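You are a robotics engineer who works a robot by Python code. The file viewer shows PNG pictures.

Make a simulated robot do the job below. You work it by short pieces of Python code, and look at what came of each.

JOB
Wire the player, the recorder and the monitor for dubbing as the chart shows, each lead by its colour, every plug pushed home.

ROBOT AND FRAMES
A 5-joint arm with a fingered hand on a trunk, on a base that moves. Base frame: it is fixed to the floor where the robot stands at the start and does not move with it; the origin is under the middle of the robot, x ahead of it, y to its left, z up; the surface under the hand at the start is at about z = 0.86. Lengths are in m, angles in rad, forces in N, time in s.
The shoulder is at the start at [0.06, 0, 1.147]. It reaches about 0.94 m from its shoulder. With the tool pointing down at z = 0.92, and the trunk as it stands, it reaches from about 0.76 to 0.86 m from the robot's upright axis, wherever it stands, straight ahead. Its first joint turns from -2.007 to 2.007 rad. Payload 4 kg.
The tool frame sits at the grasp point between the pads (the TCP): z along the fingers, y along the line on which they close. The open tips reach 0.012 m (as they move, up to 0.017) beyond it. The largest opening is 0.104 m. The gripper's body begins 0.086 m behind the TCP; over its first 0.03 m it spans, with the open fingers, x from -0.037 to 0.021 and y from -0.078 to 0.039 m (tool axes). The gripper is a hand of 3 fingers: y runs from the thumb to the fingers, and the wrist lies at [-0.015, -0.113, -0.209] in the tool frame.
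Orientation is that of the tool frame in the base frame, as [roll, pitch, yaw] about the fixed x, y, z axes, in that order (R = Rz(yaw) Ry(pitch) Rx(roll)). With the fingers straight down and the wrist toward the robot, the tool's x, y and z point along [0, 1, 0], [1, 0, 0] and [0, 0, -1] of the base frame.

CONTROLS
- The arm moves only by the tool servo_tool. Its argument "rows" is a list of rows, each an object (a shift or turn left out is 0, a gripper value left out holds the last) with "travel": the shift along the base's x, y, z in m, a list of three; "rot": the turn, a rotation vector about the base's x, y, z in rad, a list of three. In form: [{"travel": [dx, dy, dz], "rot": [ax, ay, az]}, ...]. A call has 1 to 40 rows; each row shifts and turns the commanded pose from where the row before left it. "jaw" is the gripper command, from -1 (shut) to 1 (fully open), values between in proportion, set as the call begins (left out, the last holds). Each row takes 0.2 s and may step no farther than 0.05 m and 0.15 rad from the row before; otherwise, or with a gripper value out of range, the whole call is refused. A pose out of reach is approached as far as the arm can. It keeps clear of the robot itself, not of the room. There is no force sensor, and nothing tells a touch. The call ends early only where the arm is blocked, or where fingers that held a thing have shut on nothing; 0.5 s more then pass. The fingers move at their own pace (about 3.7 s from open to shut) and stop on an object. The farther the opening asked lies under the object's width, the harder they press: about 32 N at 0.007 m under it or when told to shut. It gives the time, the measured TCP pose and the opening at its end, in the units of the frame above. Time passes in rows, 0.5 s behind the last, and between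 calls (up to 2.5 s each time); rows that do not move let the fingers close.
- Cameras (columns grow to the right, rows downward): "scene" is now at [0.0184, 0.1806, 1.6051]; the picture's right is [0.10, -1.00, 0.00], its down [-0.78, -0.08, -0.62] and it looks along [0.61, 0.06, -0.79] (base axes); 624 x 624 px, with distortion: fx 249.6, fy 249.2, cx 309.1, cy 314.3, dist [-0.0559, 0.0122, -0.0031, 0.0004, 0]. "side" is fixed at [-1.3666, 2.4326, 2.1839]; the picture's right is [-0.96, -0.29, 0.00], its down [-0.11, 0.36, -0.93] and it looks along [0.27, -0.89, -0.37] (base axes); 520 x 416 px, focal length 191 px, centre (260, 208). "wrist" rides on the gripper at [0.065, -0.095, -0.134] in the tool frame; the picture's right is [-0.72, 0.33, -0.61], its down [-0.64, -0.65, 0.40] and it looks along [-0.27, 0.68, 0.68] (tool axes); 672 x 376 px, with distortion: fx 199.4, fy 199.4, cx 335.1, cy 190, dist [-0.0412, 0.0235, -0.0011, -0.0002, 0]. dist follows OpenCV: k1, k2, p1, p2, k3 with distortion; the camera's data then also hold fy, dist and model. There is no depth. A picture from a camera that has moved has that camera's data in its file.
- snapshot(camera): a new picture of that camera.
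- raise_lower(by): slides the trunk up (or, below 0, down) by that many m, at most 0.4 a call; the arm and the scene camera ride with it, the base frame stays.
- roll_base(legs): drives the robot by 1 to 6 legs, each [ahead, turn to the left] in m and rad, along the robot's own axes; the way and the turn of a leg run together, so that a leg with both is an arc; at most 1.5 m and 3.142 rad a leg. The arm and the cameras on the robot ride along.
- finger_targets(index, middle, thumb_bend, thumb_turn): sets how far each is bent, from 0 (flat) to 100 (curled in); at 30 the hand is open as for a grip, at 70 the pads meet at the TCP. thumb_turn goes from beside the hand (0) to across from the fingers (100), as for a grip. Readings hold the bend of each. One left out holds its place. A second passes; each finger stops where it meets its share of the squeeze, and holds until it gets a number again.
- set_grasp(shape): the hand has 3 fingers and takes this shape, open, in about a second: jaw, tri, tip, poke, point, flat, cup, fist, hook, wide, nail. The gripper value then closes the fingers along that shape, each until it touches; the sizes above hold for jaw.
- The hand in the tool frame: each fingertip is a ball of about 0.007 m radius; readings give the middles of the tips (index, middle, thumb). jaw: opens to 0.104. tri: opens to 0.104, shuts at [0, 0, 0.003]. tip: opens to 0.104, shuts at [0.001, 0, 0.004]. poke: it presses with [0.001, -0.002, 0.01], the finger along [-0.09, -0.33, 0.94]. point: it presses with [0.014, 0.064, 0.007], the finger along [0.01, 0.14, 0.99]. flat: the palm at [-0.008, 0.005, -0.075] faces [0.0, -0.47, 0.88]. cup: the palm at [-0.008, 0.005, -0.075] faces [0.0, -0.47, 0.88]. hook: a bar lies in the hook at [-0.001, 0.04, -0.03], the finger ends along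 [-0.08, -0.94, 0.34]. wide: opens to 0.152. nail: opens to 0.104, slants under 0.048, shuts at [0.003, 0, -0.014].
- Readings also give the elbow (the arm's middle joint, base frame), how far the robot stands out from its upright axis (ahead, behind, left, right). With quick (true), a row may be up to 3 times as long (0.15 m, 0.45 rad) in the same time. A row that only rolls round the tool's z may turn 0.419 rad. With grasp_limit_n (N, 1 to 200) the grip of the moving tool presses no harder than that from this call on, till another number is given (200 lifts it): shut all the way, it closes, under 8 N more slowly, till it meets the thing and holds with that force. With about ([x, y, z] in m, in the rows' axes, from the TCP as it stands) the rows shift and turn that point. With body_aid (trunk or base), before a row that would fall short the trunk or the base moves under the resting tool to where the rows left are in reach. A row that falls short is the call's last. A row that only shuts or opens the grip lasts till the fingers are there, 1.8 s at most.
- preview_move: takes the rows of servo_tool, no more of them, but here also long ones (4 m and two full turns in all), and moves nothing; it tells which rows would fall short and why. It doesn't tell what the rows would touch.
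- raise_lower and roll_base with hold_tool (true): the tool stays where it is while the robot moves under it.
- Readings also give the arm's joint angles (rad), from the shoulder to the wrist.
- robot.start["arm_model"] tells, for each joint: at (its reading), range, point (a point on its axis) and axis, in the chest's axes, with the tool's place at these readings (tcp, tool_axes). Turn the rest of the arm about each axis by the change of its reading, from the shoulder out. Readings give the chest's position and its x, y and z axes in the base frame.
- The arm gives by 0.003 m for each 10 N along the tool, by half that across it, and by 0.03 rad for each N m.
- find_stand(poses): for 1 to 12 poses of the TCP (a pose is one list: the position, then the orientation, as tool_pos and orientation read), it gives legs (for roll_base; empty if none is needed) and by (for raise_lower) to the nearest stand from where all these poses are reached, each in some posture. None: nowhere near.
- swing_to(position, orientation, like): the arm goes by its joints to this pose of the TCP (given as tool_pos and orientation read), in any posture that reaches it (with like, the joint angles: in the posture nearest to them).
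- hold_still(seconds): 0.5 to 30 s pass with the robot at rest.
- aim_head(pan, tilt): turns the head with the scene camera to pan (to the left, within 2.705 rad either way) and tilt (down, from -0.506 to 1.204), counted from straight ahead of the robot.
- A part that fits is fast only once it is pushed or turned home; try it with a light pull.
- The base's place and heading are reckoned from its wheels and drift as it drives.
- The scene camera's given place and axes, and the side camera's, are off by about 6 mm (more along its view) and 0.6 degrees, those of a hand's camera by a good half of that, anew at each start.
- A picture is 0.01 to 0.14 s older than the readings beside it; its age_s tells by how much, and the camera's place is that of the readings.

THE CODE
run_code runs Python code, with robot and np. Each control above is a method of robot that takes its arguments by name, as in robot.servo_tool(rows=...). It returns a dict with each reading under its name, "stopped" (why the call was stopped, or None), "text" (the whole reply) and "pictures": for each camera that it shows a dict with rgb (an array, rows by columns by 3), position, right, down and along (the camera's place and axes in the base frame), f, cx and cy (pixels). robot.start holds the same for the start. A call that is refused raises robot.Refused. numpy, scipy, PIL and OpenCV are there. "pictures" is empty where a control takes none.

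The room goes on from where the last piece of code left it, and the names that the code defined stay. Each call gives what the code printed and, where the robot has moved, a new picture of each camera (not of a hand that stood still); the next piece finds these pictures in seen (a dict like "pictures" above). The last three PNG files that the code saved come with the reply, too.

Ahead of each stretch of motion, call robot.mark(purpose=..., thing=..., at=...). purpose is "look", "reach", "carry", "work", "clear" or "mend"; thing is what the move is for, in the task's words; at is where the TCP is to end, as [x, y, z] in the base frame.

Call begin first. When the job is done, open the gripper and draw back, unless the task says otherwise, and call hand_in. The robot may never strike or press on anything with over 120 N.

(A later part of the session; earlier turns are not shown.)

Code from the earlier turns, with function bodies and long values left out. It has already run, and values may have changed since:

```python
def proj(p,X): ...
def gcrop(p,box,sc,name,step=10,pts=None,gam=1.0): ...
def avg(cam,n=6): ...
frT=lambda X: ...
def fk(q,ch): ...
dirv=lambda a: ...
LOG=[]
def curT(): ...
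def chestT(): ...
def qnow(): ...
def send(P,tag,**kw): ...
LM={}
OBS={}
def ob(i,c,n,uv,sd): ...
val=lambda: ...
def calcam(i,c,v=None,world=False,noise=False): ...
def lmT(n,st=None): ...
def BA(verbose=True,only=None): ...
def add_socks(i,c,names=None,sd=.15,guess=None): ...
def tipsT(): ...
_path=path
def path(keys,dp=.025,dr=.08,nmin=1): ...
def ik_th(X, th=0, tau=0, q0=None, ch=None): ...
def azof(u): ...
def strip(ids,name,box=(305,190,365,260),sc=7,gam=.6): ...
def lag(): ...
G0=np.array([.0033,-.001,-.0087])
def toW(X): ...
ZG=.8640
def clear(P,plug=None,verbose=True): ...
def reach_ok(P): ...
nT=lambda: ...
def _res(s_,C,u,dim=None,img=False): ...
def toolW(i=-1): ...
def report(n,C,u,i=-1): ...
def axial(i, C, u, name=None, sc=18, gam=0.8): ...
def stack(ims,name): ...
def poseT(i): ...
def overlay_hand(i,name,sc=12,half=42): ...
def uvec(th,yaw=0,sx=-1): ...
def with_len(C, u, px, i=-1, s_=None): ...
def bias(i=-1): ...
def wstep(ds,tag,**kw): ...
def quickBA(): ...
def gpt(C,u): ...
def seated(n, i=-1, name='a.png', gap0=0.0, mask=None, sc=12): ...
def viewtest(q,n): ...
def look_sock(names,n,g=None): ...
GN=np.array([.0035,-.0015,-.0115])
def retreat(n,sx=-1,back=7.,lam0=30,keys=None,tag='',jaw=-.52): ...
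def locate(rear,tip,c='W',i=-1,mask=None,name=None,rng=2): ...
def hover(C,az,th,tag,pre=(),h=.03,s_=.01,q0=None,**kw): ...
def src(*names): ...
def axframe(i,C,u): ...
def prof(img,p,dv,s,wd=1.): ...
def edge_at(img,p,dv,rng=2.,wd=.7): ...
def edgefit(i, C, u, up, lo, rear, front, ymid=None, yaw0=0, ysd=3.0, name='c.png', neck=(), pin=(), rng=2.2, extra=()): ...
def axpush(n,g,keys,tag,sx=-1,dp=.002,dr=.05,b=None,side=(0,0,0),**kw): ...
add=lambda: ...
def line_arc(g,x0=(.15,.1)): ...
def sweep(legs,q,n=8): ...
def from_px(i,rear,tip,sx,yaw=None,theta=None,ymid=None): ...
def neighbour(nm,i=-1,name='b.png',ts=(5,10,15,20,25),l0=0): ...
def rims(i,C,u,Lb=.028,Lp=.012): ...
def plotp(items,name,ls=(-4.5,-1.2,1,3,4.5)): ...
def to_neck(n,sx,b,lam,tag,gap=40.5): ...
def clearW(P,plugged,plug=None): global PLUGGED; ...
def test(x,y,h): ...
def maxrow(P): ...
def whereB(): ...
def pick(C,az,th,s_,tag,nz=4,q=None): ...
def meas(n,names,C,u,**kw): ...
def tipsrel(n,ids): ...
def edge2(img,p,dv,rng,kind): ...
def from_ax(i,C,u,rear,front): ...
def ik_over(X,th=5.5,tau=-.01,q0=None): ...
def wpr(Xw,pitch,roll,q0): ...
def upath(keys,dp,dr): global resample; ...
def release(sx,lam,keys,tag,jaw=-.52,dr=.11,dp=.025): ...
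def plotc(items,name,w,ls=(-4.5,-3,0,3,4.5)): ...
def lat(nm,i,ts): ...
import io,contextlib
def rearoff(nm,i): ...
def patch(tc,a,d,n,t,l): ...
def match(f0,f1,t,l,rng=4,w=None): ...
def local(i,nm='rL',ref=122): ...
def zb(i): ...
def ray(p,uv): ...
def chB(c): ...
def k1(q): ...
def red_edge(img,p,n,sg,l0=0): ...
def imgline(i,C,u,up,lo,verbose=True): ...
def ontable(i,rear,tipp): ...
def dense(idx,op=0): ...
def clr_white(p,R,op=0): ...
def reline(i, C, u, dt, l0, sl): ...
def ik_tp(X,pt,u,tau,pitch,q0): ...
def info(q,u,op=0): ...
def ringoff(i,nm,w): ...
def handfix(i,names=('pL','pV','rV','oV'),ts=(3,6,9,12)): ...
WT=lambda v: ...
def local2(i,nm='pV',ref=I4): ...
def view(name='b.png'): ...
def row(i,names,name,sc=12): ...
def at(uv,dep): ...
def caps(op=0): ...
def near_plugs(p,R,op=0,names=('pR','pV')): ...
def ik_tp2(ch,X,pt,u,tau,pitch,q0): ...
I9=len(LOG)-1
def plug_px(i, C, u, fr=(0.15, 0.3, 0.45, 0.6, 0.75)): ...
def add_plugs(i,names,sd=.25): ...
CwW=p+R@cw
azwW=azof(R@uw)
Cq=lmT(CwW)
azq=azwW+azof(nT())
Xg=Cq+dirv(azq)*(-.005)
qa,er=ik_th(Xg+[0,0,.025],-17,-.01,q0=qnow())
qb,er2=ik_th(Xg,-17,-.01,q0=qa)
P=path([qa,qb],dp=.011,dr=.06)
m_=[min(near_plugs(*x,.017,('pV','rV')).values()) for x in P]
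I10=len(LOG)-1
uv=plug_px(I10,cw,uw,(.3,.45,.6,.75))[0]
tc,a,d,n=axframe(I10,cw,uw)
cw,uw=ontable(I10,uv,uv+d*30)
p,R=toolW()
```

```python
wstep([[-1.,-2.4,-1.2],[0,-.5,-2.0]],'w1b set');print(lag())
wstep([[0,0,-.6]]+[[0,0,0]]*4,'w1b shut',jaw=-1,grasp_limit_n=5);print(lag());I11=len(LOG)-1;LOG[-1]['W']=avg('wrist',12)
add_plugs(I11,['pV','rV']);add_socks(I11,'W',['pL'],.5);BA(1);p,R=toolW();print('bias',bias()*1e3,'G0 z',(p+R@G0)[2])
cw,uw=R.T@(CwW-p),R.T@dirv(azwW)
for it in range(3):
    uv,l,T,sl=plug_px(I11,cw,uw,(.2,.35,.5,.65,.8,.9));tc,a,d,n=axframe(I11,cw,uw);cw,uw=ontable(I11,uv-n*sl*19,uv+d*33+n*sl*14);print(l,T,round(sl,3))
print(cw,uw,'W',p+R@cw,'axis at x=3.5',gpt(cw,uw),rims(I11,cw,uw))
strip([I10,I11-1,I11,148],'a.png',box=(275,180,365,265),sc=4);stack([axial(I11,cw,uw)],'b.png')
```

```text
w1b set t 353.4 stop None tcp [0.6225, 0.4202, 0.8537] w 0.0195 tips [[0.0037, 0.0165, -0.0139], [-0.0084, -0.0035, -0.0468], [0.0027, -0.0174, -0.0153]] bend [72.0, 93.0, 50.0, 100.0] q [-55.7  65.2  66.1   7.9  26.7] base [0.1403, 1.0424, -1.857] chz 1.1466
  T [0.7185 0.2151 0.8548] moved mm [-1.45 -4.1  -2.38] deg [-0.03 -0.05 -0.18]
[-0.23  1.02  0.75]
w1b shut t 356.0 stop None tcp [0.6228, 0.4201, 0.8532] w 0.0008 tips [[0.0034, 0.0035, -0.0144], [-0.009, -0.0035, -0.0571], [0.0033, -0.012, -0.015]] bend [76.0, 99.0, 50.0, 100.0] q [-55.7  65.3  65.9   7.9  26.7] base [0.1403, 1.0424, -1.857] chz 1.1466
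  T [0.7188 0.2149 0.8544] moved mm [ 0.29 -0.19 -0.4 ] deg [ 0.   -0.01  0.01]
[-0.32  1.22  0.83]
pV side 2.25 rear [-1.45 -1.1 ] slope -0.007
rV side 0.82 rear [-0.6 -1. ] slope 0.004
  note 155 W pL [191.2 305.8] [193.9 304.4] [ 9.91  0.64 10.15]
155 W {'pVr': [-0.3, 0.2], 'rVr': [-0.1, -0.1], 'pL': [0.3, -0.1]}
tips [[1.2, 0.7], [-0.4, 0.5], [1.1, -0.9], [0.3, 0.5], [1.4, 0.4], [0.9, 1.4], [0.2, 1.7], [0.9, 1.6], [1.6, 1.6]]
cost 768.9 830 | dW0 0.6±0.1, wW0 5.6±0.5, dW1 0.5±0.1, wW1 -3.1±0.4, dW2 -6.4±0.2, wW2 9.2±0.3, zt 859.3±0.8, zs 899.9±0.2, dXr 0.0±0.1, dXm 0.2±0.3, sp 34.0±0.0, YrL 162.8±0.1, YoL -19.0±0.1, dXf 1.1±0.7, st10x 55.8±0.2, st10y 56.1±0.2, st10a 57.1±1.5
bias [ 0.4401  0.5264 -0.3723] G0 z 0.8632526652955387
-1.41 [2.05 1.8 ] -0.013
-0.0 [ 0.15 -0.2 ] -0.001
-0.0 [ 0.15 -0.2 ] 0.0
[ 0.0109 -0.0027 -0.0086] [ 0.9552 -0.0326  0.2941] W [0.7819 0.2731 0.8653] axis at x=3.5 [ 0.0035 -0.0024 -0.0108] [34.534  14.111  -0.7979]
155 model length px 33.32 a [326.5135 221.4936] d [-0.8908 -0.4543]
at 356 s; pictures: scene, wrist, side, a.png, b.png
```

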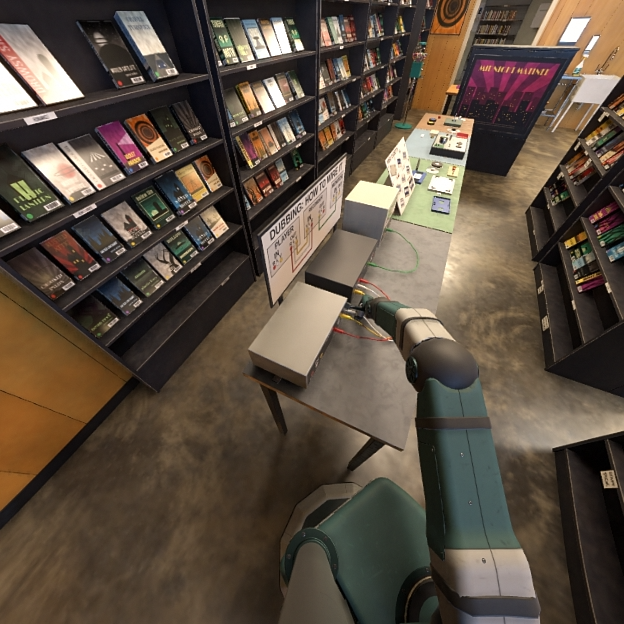

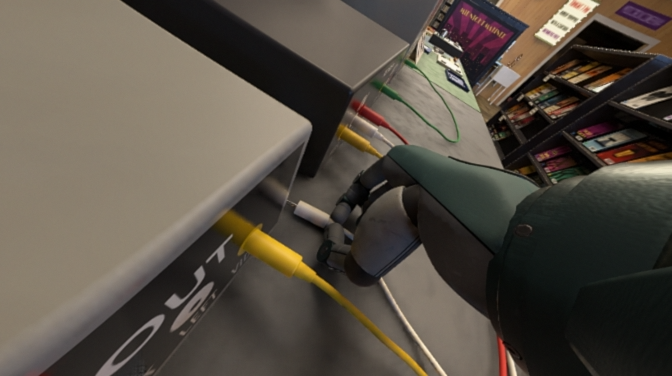

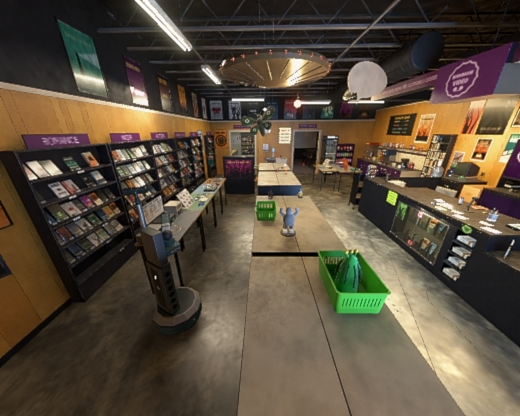

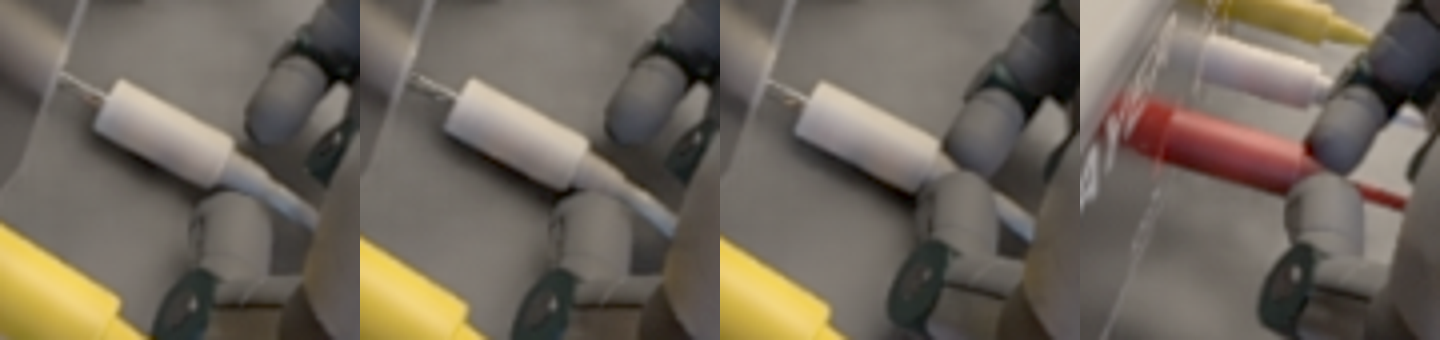

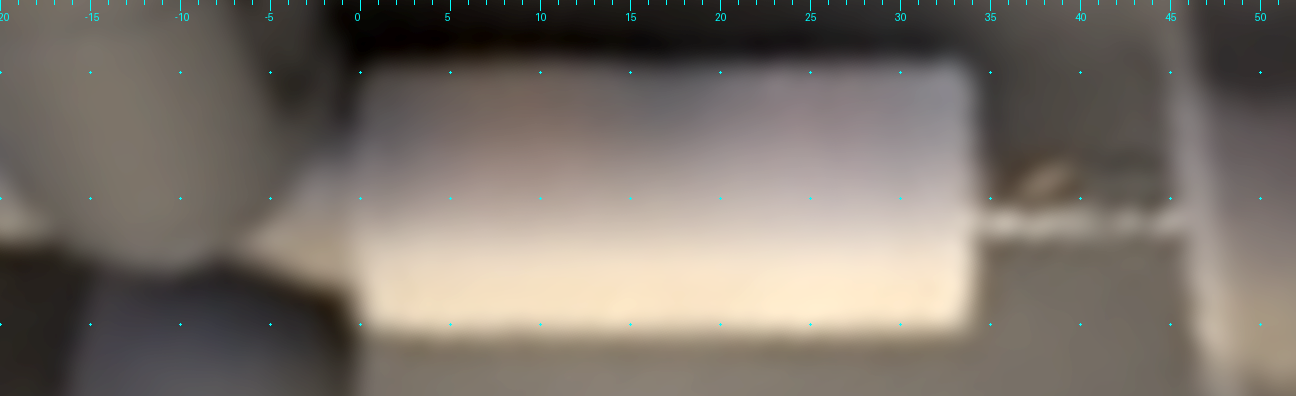

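```python
c40,u40=cw.copy(),uw.copy();p,R=curT();X=p+R@G0
q1,er=ik_th(X+WT([-1,0,14]),-17,-.01,q0=qnow());q2,er2=ik_th(X+WT([-24,0,48]),-17,-.01,q0=q1);assert er+er2<1e-4
P=path([q1,q2],dp=.010,dr=.06);m_=[min(near_plugs(*x,0,('pV','rV')).values()) for x in P];print(m_);assert min(m_)>6 and reach_ok(P)
robot.mark(purpose='mend',thing='white plug back to the player OUT L socket',at=frT(lmT('pL')-nT()*.05-[0,0,.01]).tolist())
send(P,'w1b lift',jaw=-1,grasp_limit_n=7);I12=len(LOG)-1;LOG[-1]['W']=avg('wrist',12)
stack([axial(I11,c40,u40),axial(I12,c40,u40)],'a.png')
```

```text
[13.6, 15.7, 19.6, 22.2, 25.2, 30.6, 35.4, 38.9]
w1b lift t 357.8 stop None tcp [0.5985, 0.414, 0.9022] w 0.0002 tips [[0.0034, 0.0035, -0.0144], [-0.0089, -0.0029, -0.0583], [0.0033, -0.012, -0.015]] bend [76.0, 100.0, 50.0, 100.0] q [-53.9  58.   71.8   9.7  26.6] base [0.1403, 1.0424, -1.857] chz 1.1466
  n 7 T [0.6924 0.217  0.9024] err mm [-2.42  0.69  0.04] deg [0.07 0.04 0.08]
155 model length px 33.32 a [326.5135 221.4936] d [-0.8908 -0.4543]
156 model length px 33.32 a [326.5135 221.4936] d [-0.8908 -0.4543]
at 358 s; pictures: scene, wrist, side, a.png
```

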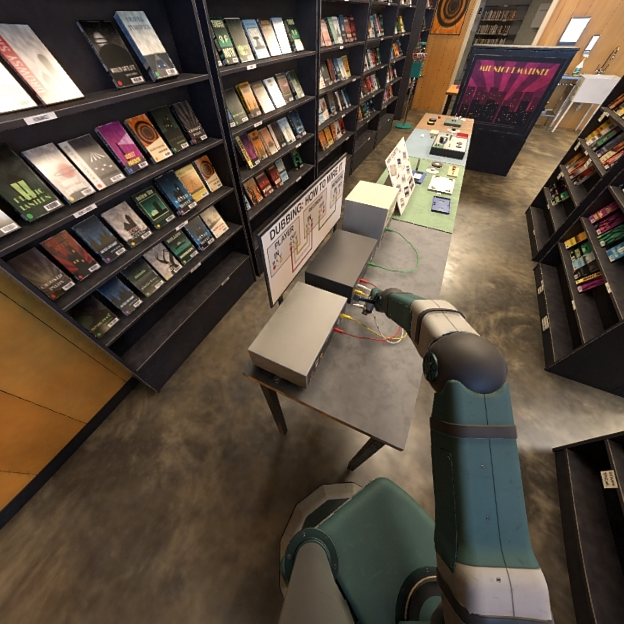

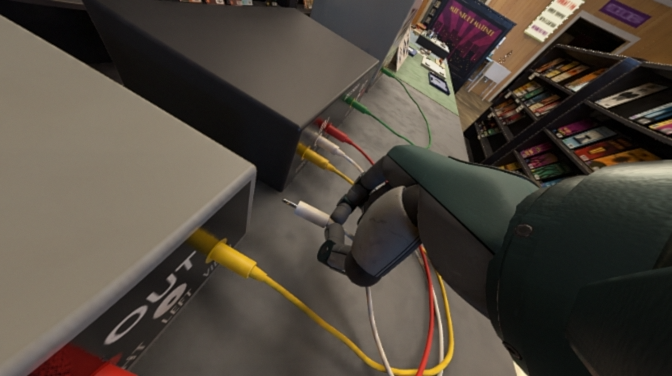

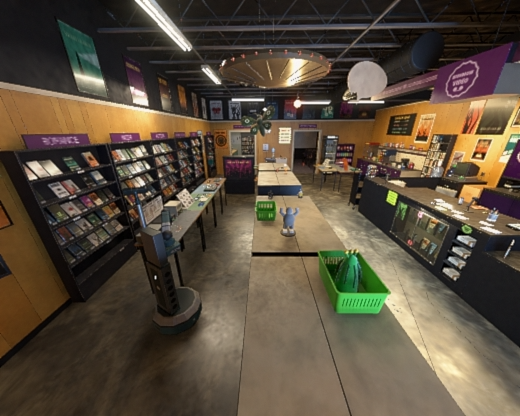

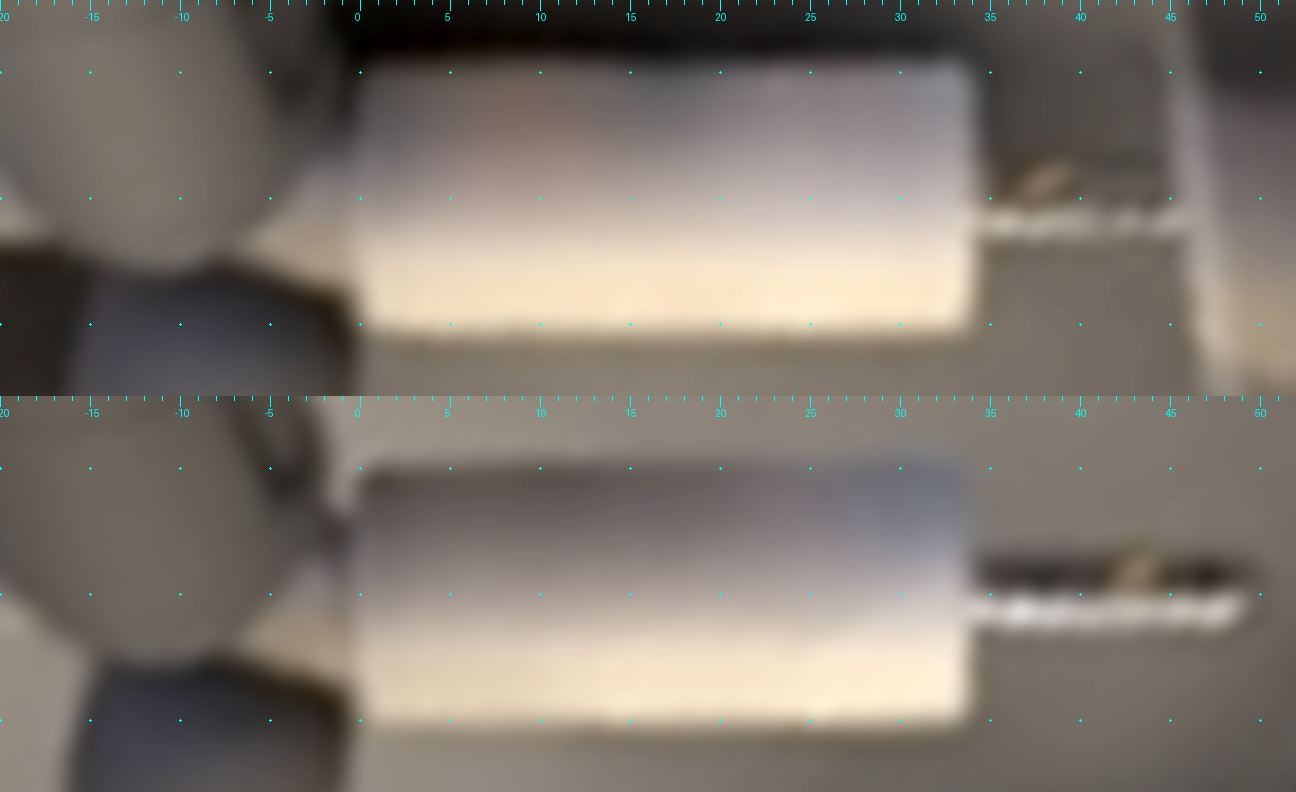

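```python
add_plugs(I12,['pV','rV']);add_socks(I12,'W',['pL'],.2);BA(1);print('bias',bias()*1e3)
c41,u41=reline(I12,c40,u40,-.15,-.1,-.004);tip=c41+u41*.04
Q=[qnow()]
for v,tau,pit in(([-15,-70,25],3,1),([-15,-12,25],6,2),([-13.5,0,11],7,2),([-12,0,0],7,2)):Q.append(ik_tp(lmT('pL')+WT(v),tip,u41,tau,pit,Q[-1]))
for x_,tau,pit in((-12,7,2),(2,7,2),(12,7,2),(12,7,4),(12,8,6)):
    q=ik_tp(lmT('pL')+WT([x_,0,0]),tip,u41,tau,pit,Q[-1]) if x_<10 else ik_tp(lmT('pL')+WT([-34.6,0,0]),gpt(c41,u41),u41,tau,pit,Q[-1]);p,R=fk(q,chestT());print(x_,tau,pit,'yaw',round(azof(R@u41)-azof(nT()),1),np.degrees(np.arcsin(R.T@nT()))[[2,1]].round(1),near_plugs(p,R,-.001))
P=path(Q[1:],dp=.012,dr=.05);m_=[min(near_plugs(*x,0).values()) for x in P];print(len(P),m_);print([(toW(p+R@tip)*1e3-LM['pL'](val())*1e3).round().tolist() for p,R in P])
assert min(m_)>5 and clear(P)>.002 and reach_ok(P)
send(P,'w1b carry');print(lag());I13=len(LOG)-1;LOG[-1]['W']=avg('wrist',12)
add_plugs(I13,['pR','pV']);add_socks(I13,'W',['pL'],.4);BA(1);print('bias',bias()*1e3);report('pL',c41,u41)
stack([axial(I12,c41,u41),axial(I13,c41,u41)],'a.png')
def view(name='b.png',box=(240,150,380,290),sc=8):
    cam=calcam(-1,'W',None,True,True);gcrop(cam,box,sc,name,10,gam=.6,pts=proj(cam,np.array([LM['pL'](val())+.0097*np.array([0,np.cos(t),np.sin(t)]) for t in np.linspace(0,6.28,9)]+[LM[n_](val())-[x_,0,0] for n_ in('pR','pV') for x_ in(0,.028)])))
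view()
```

```text
pV side 1.6 rear [-1.2 -1.6] slope -0.008
rV side 0.92 rear [-1.65 -1.15] slope 0.014
  note 156 W pL [168.  299.8] [170.9 299.6] [10.01  0.64  9.67]
156 W {'pVr': [0.0, 0.4], 'rVr': [-0.5, 0.1], 'pL': [-0.1, -0.2]}
tips [[1.2, 0.7], [-0.4, 0.5], [1.1, -0.9], [0.3, 0.4], [1.4, 0.4], [0.9, 1.4], [0.2, 1.7], [0.9, 1.6], [1.6, 1.6]]
cost 788.9 836 | dW0 0.6±0.1, wW0 5.6±0.5, dW1 0.5±0.1, wW1 -3.2±0.4, dW2 -6.4±0.2, wW2 9.2±0.3, zt 859.3±0.8, zs 899.9±0.2, dXr -0.1±0.1, dXm 0.1±0.3, sp 34.0±0.0, YrL 162.8±0.1, YoL -19.0±0.1, dXf 1.1±0.7, st10x 56.1±0.2, st10y 56.2±0.2, st10a 56.8±1.3
bias [ 0.8289  0.4852 -0.2447]
-12 7 2 yaw 1.1 [19.1 -0.7] {'index': 14.8, 'middle': 32.4, 'thumb': 18.4}
2 7 2 yaw 2.2 [19.   0.4] {'index': 2.4, 'middle': 18.2, 'thumb': 7.6}
12 7 2 yaw 3.1 [18.8  1.3] {'index': 1.0, 'middle': 8.9, 'thumb': 3.3}
12 7 4 yaw 0.5 [21.1 -1. ] {'index': 1.7, 'middle': 10.2, 'thumb': 2.7}
12 8 6 yaw -2.7 [23.5 -3.9] {'index': 1.8, 'middle': 11.6, 'thumb': 2.3}
13 [39.8, 38.4, 37.4, 36.2, 34.5, 32.2, 30.7, 28.2, 29.6, 26.0, 21.1, 17.2, 14.7]
[[-19.0, -90.0, 14.0], [-18.0, -86.0, 17.0], [-16.0, -81.0, 21.0], [-15.0, -74.0, 24.0], [-15.0, -64.0, 25.0], [-15.0, -52.0, 25.0], [-15.0, -39.0, 25.0], [-15.0, -25.0, 25.0], [-15.0, -12.0, 25.0], [-14.0, -4.0, 19.0], [-14.0, -0.0, 12.0], [-13.0, 0.0, 5.0], [-12.0, 0.0, 0.0]]
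clear {'player': (53, 12, 0), 'rec': (59, 1, 2), 'table': (33, 12, 0), 'pV': (14, 12, 1), 'rV': (52, 0, 1), 'pR': (16, 12, 8)}
w1b carry t 360.6 stop None tcp [0.5825, 0.5068, 0.8856] w 0.0001 tips [[0.0034, 0.0035, -0.0144], [-0.0089, -0.0029, -0.0583], [0.0032, -0.0121, -0.015]] bend [76.0, 100.0, 50.0, 100.0] q [-57.4  49.9  89.5   6.2  34.9] base [0.1403, 1.0424, -1.857] chz 1.1466
  n 12 T [0.7073 0.3102 0.8858] err mm [ 2.56 -0.31 -0.83] deg [ 0.2  -0.03  0.03]
[0.49 1.77 0.3 ]
pR side -0.45 rear [2.25 1.9 ] slope -0.01
pV side -0.7 rear [2.2  1.45] slope -0.004
  note 157 W pL [273.7 194.6] [271.9 194.4] [9.47 0.6  8.06]
157 W {'pRr': [0.2, 0.2], 'pVr': [0.5, -0.1], 'pL': [0.1, -0.2]}
tips [[1.2, 0.7], [-0.4, 0.5], [1.1, -0.9], [0.3, 0.5], [1.4, 0.4], [0.9, 1.4], [0.2, 1.7], [0.9, 1.6], [1.6, 1.6]]
cost 807.8 842 | dW0 0.6±0.1, wW0 5.4±0.5, dW1 0.5±0.1, wW1 -3.2±0.4, dW2 -6.4±0.2, wW2 9.3±0.3, zt 859.3±0.8, zs 899.9±0.2, dXr -0.0±0.1, dXm 0.1±0.3, sp 34.0±0.0, YrL 162.8±0.1, YoL -19.0±0.1, dXf 1.1±0.7, st10x 55.9±0.2, st10y 56.2±0.2, st10a 57.5±1.3
bias [-1.0438 -0.2115  0.1885]
tip - socket mm [-10.77  -0.52  -0.65] yaw 1.2 pitch 2.0 | by readings [-9.75 -0.23 -0.81]
156 model length px 33.32 a [326.6049 221.6629] d [-0.8927 -0.4506]
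157 model length px 33.32 a [326.6049 221.6629] d [-0.8927 -0.4506]
at 361 s; pictures: scene, wrist, side, a.png, b.png
```

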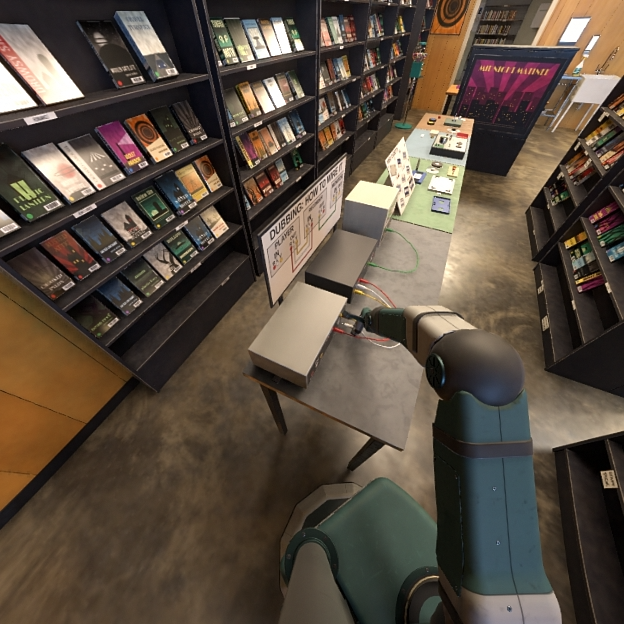

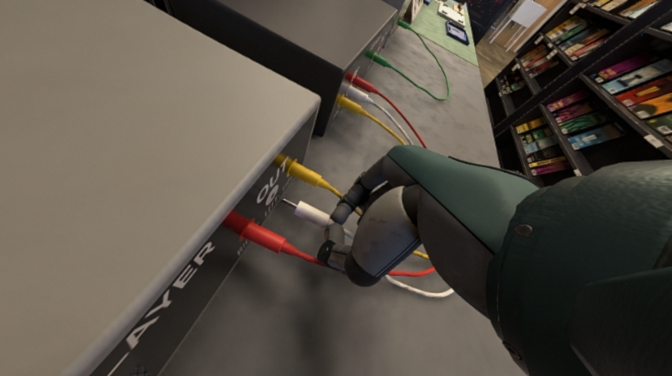

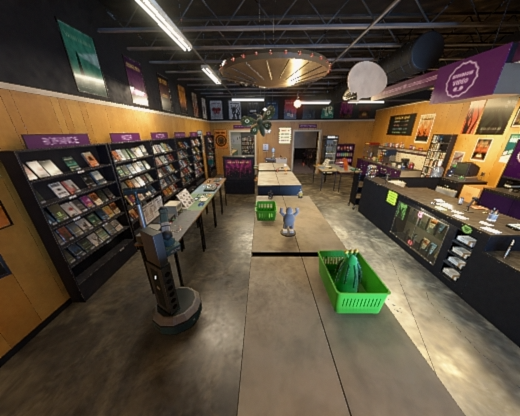

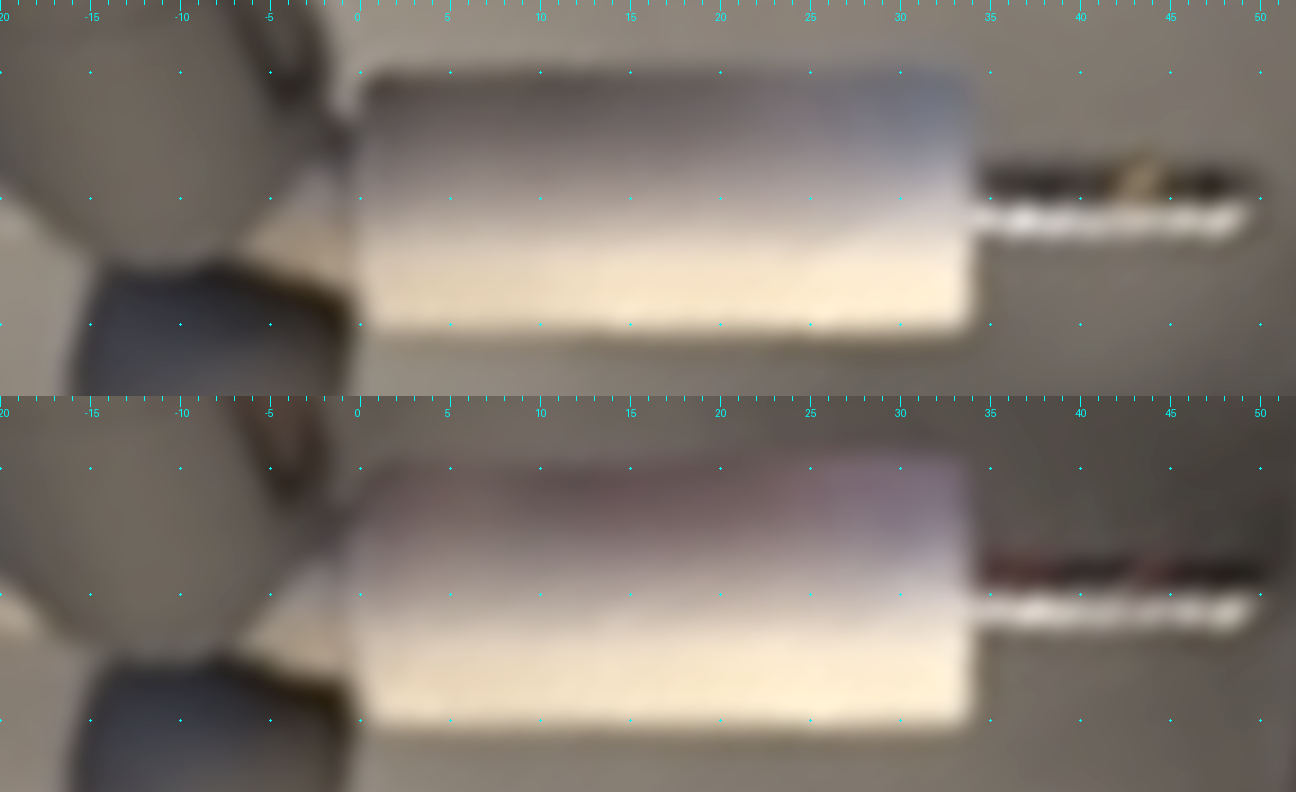

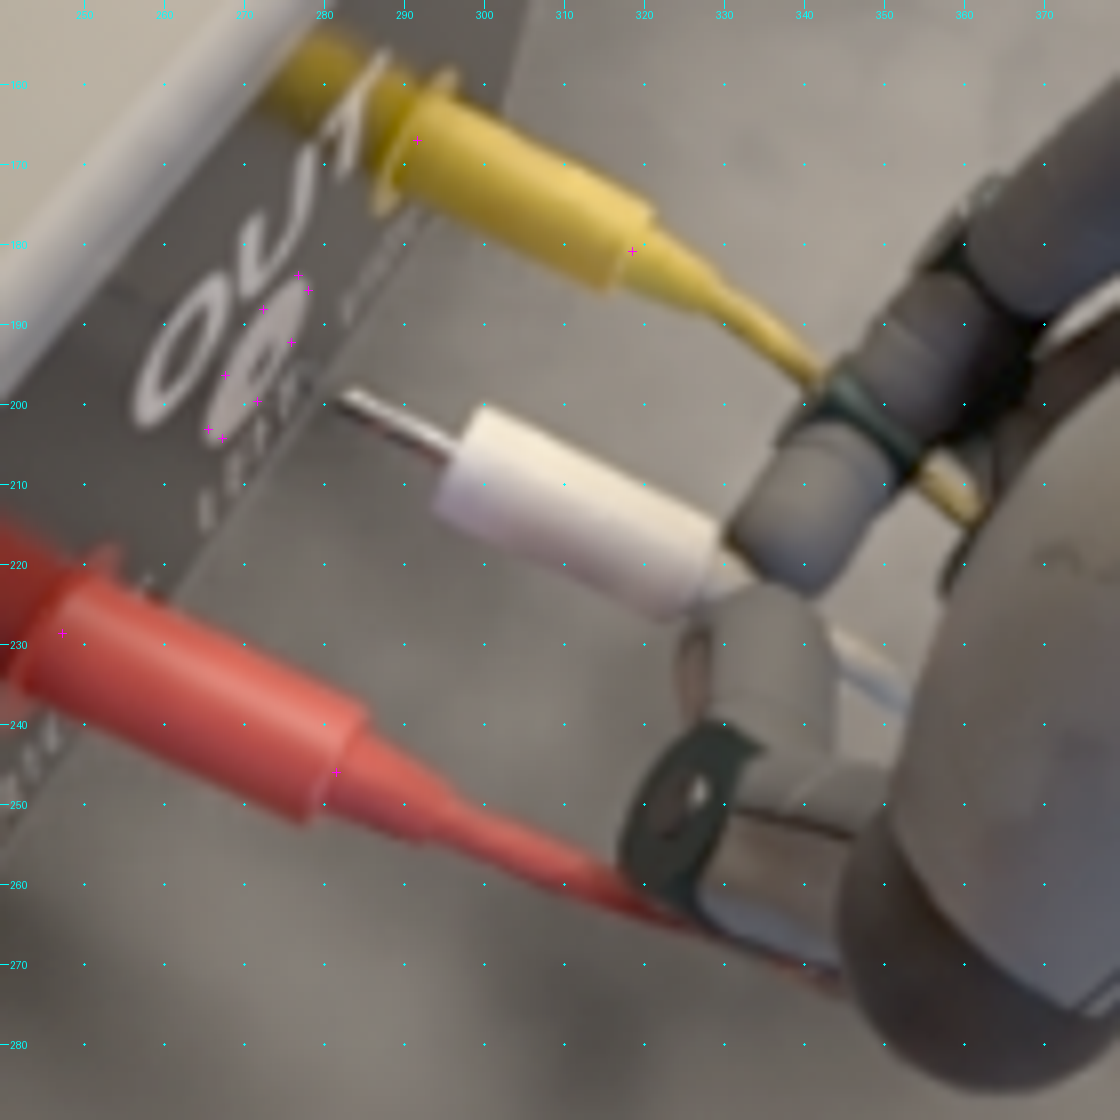

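```python
wstep([[2.5,.3,.5],[3,.2,.3],[2.2,0,0]],'w1b near');print(lag());I14=len(LOG)-1;LOG[-1]['W']=avg('wrist',8)
def fixW(sock=True,names=('pR','pV')):
    i=len(LOG)-1
    for it in range(2):
        with contextlib.redirect_stdout(io.StringIO()):add_plugs(i,names);BA(False,only=lambda k:k.startswith(f'n{i}W'))
    add_plugs(i,names);print('bias',(bias()*1e3).round(2))
fixW();report('pL',c41,u41)
stack([axial(I13,c41,u41),axial(I14,c41,u41)],'a.png');view()
```

```text
w1b near t 361.5 stop None tcp [0.5891, 0.5078, 0.8886] w 0.0001 tips [[0.0034, 0.0035, -0.0144], [-0.0089, -0.0029, -0.0583], [0.0032, -0.0121, -0.015]] bend [76.0, 100.0, 50.0, 100.0] q [-58.   50.2  88.7   6.7  35.4] base [0.1403, 1.0424, -1.857] chz 1.1466
  T [0.7134 0.3097 0.8869] moved mm [ 6.05 -0.46  1.11] deg [-0.01 -0.24  0.12]
[-1.31  1.23  0.61]
pR side 0.12 rear [0.15 0.05] slope -0.017
pV side -0.23 rear [ 0.15 -0.2 ] slope 0.018
bias [-0.24  0.01  0.12]
tip - socket mm [-3.98 -0.25  0.62] yaw 1.3 pitch 2.3 | by readings [-3.74 -0.24  0.51]
157 model length px 33.32 a [326.6049 221.6629] d [-0.8927 -0.4506]
158 model length px 33.32 a [326.6049 221.6629] d [-0.8927 -0.4506]
at 362 s; pictures: scene, wrist, side, a.png, b.png
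```

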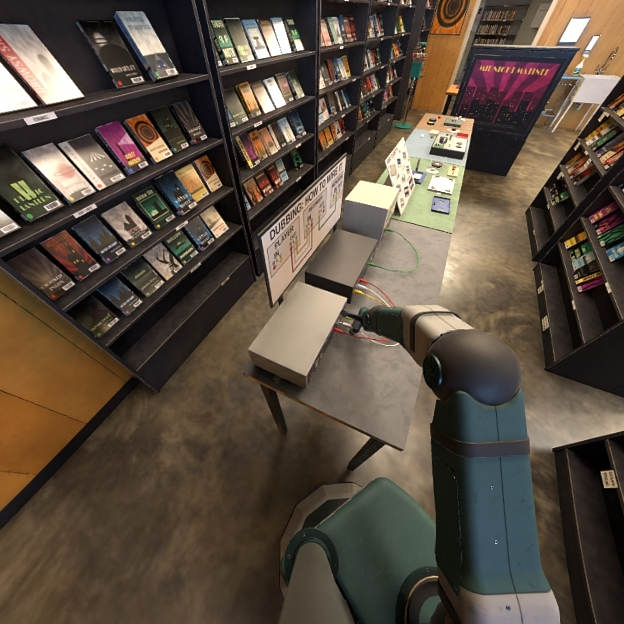

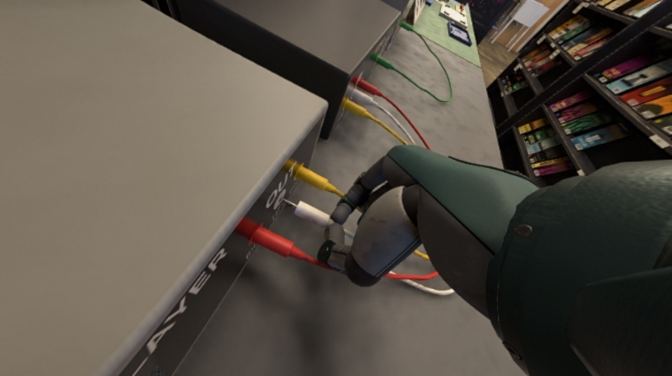

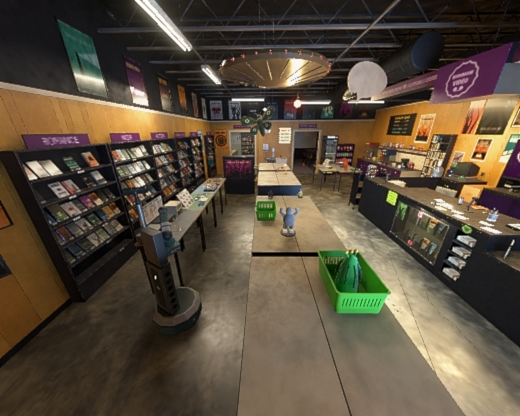

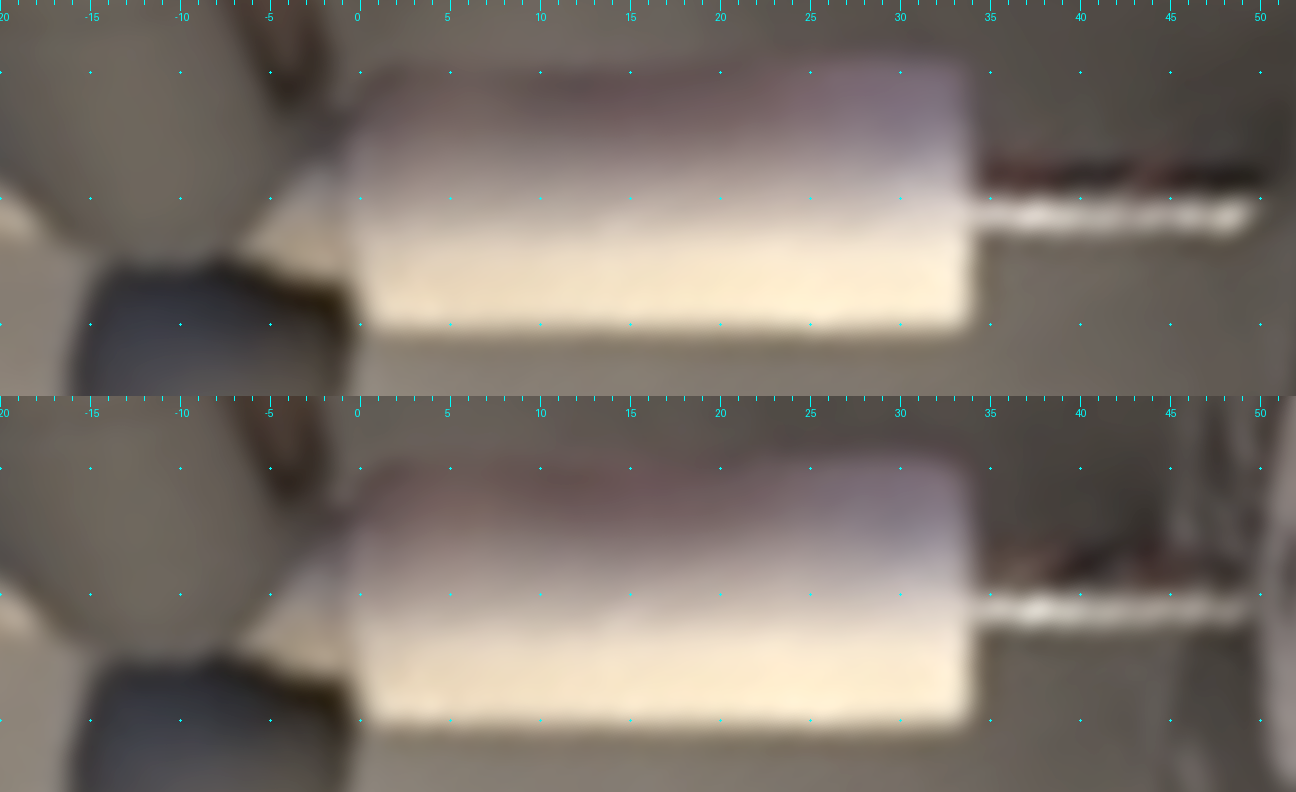

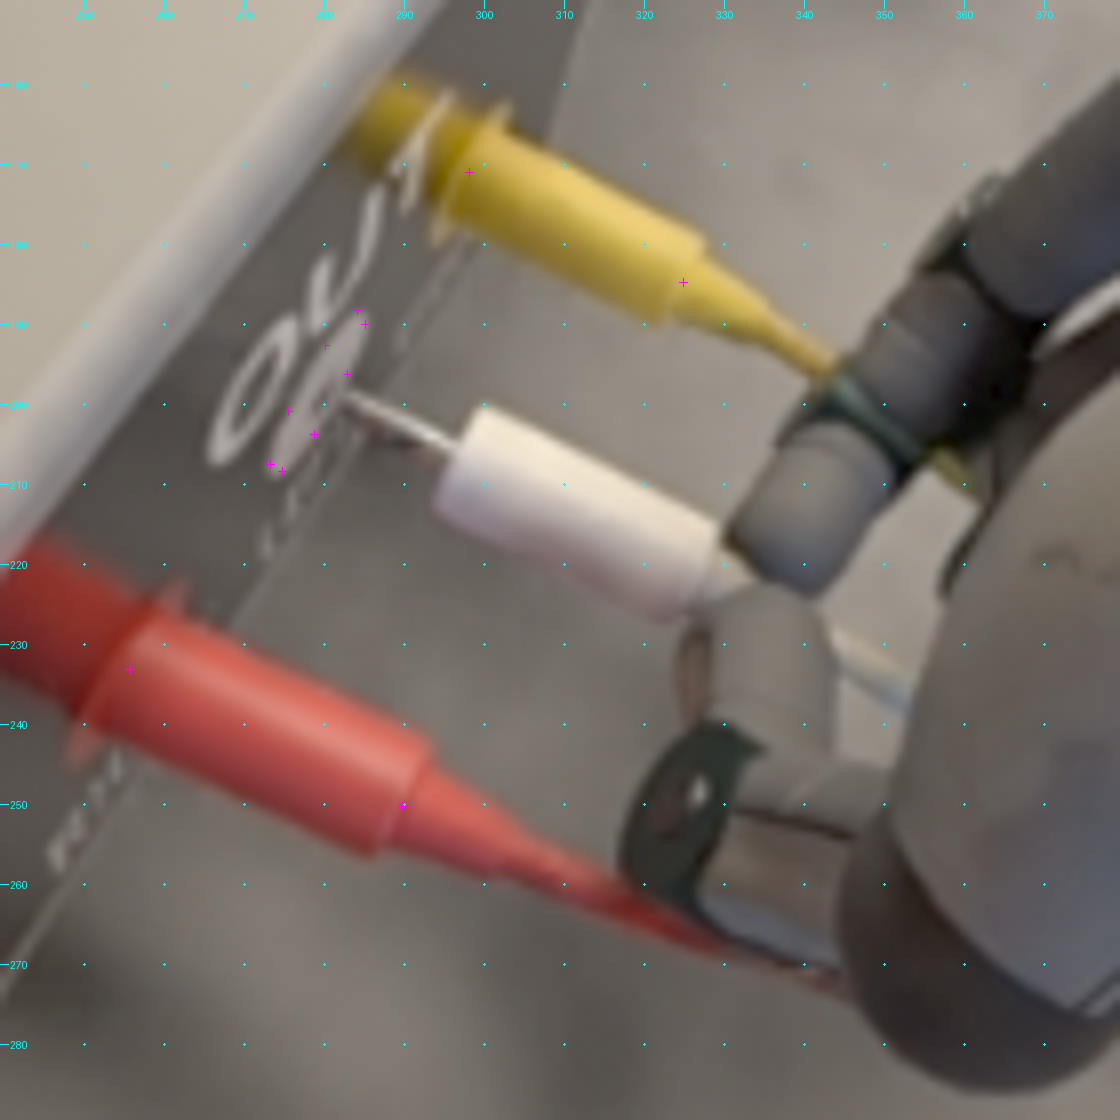

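```python
p,R=curT();robot.mark(purpose='mend',thing='push the white plug home in the player OUT L socket',at=frT(p+nT()*.016).tolist())
wstep([[1.5,.1,-.3],[1.6,.1,0],[1.8,0,0],[1.8,0,0]],'w1b start');print(lag());I15=len(LOG)-1;LOG[-1]['W']=avg('wrist',8)
fixW();report('pL',c41,u41)
stack([axial(I14,c41,u41),axial(I15,c41,u41)],'a.png');view()
```

```text
w1b start t 362.7 stop None tcp [0.5938, 0.5086, 0.8869] w 0.0001 tips [[0.0034, 0.0035, -0.0144], [-0.0089, -0.0029, -0.0583], [0.0032, -0.0121, -0.015]] bend [76.0, 100.0, 50.0, 100.0] q [-58.4  50.7  88.    6.9  35.9] base [0.1403, 1.0423, -1.857] chz 1.1466
  T [0.7177 0.3083 0.8859] moved mm [ 4.3  -1.44 -0.99] deg [ 0.11 -0.37 -0.12]
[-3.65 -0.07 -0.09]
pR side 0.5 rear [-0.1   0.15] slope -0.018
pV side -0.13 rear [-0.1  -0.45] slope 0.022
bias [ 0.54  0.68 -0.15]
tip - socket mm [ 1.06 -0.85 -0.32] yaw 1.2 pitch 2.7 | by readings [ 0.56 -1.56 -0.18]
158 model length px 33.32 a [326.6049 221.6629] d [-0.8927 -0.4506]
159 model length px 33.32 a [326.6049 221.6629] d [-0.8927 -0.4506]
at 363 s; pictures: scene, wrist, side, a.png, b.png
```

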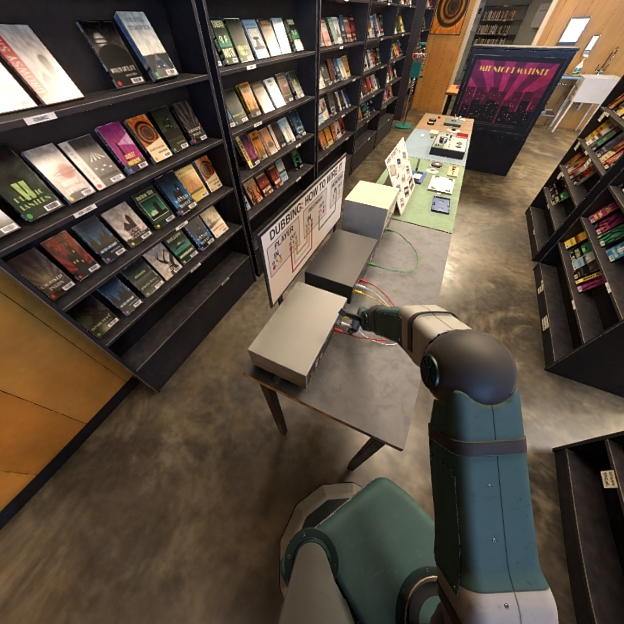

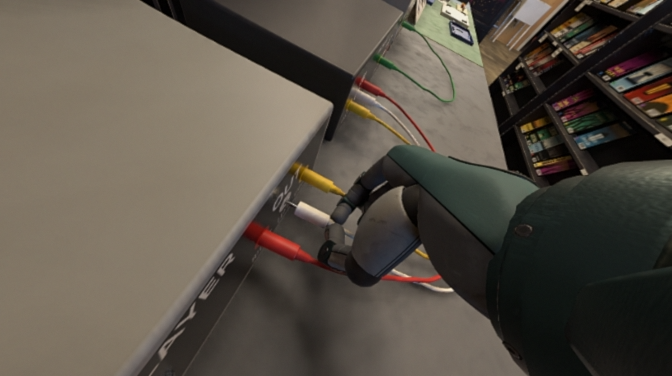

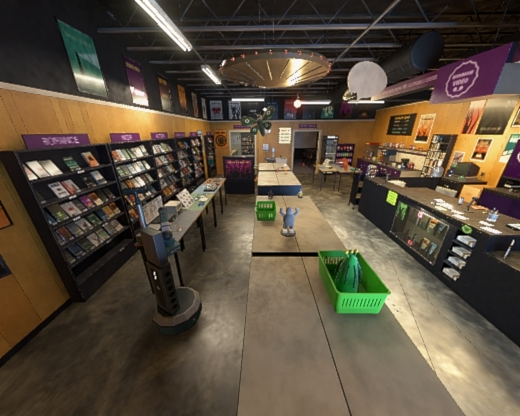

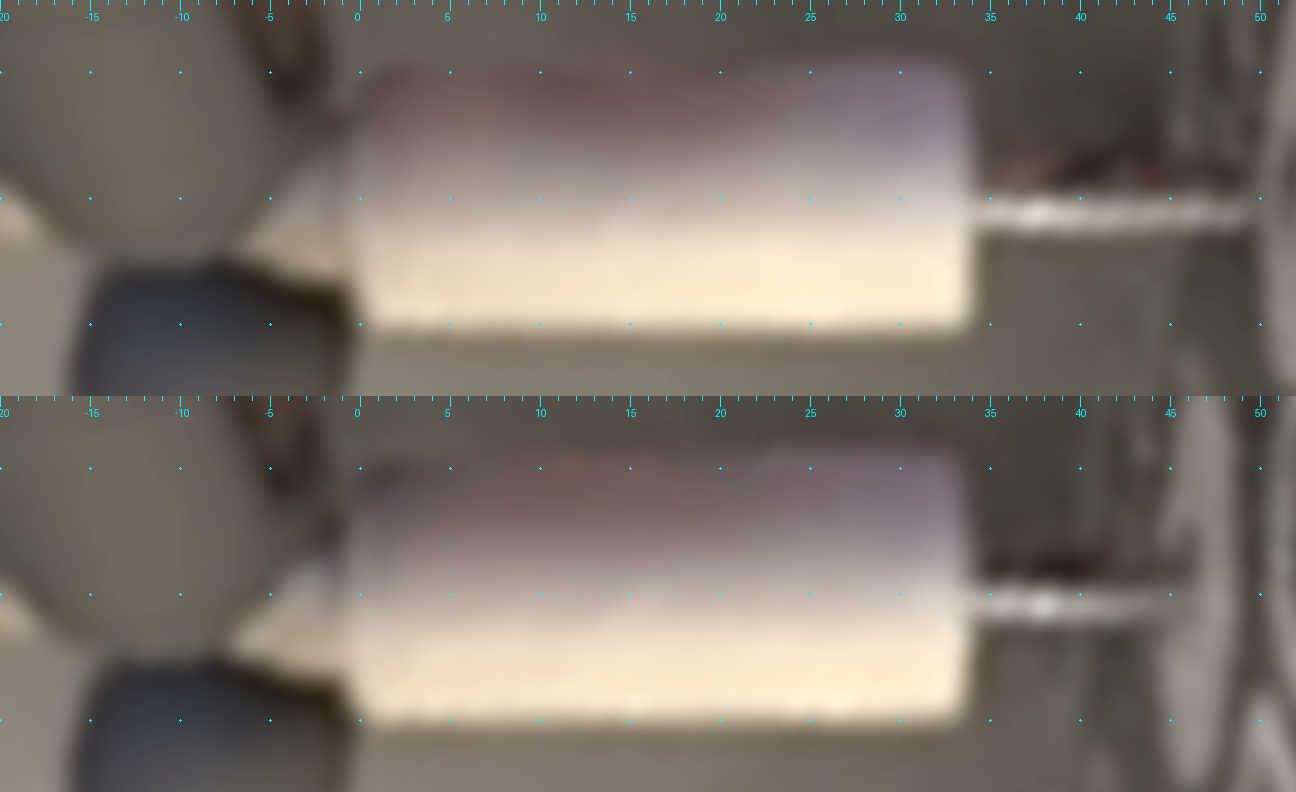

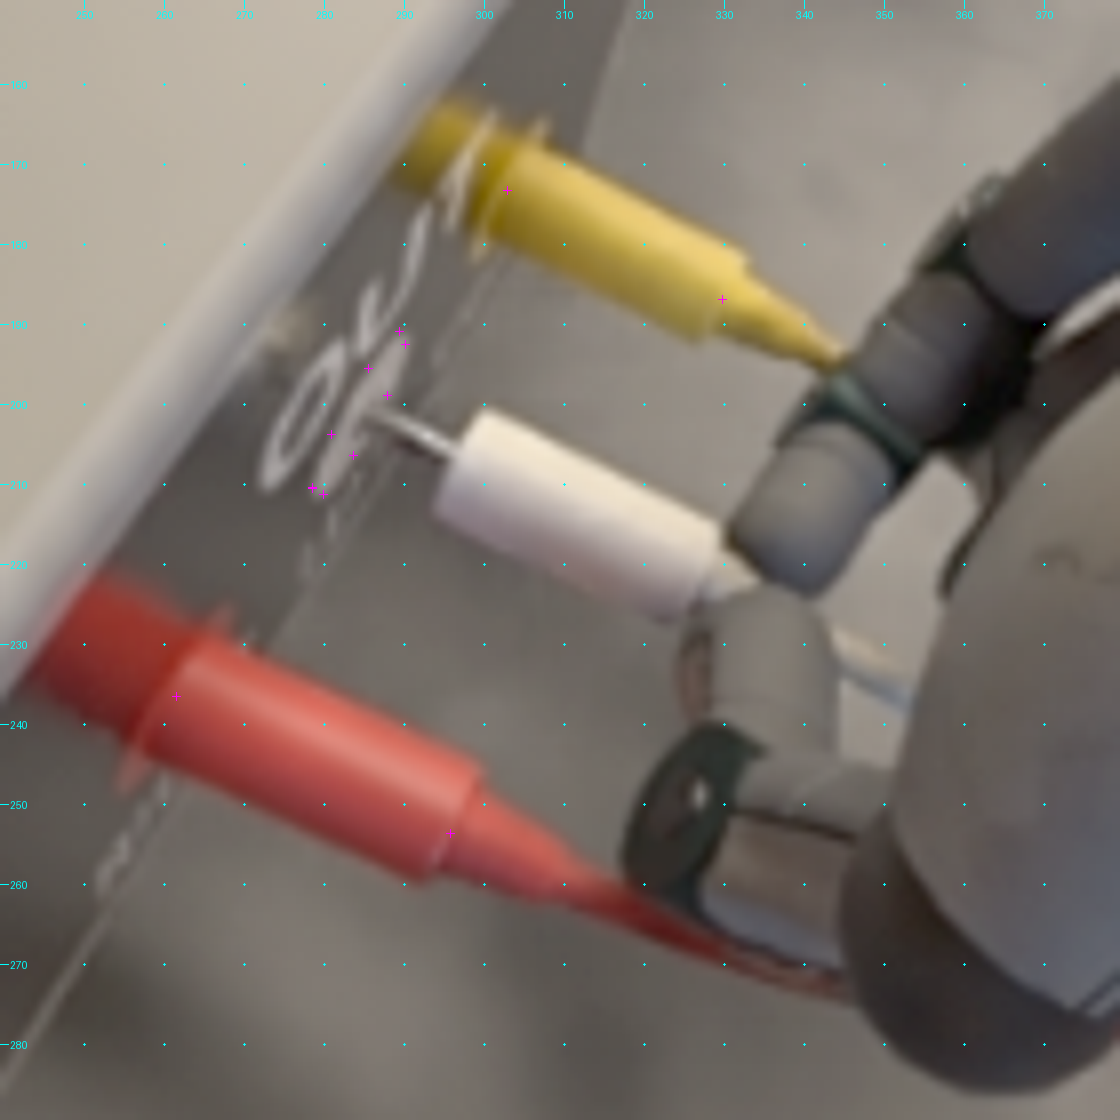

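```python
g=gpt(c41,u41);p,R=toolW();print('grip now',((p+R@g-LM['pL'](val()))*1e3).round(2));b=bias()*.7
Q=[qnow()]
for v,tau,pit in(([-43.5,-.6,-1.],7,4),([-39.3,.1,.1],7.5,6)):Q.append(ik_tp(lmT('pL')+WT(v)-b,g,u41,tau,pit,Q[-1]))
P=_path(Q[1:],.002,.03,g,1);m_=[near_plugs(x[0]+b,x[1],-.001) for x in P];print(m_);assert min(min(x.values()) for x in m_)>-.5 and reach_ok(P)
send(P,'w1b push',jaw=-1,grasp_limit_n=9);print(lag());I16=len(LOG)-1;LOG[-1]['W']=avg('wrist',8)
fixW();p,R=toolW();print('grip now',((p+R@g-LM['pL'](val()))*1e3).round(2))
row(-1,('pR','pL','pV'),'a.png');view()
```

```text
grip now [-46.44  -1.86  -2.52]
[{'index': 2.9, 'middle': 19.5, 'thumb': 7.8}, {'index': 3.0, 'middle': 19.1, 'thumb': 7.1}, {'index': 3.1, 'middle': 18.4, 'thumb': 6.0}, {'index': 3.1, 'middle': 17.3, 'thumb': 4.9}, {'index': 3.0, 'middle': 16.4, 'thumb': 4.3}, {'index': 2.9, 'middle': 15.9, 'thumb': 4.0}]
w1b push t 364.1 stop None tcp [0.6005, 0.5146, 0.8885] w 0.0001 tips [[0.0033, 0.0036, -0.0125], [-0.0089, -0.0029, -0.0583], [0.0032, -0.0121, -0.015]] bend [76.0, 100.0, 50.0, 100.0] q [-58.9  50.1  89.8   4.2  41. ] base [0.1403, 1.0423, -1.857] chz 1.1474
  n 5 T [0.7256 0.3112 0.889 ] err mm [-0.14  1.26  0.51] deg [0.11 0.02 0.18]
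[-3.61  1.07  0.01]
pR side 0.4 rear [-0.45  0.35] slope -0.018
pV side -0.05 rear [0.1 0.1] slope 0.014
bias [ 0.02  0.67 -0.18]
grip now [-39.88   1.5    0.55]
at 364 s; pictures: scene, wrist, side, a.png, b.png
```

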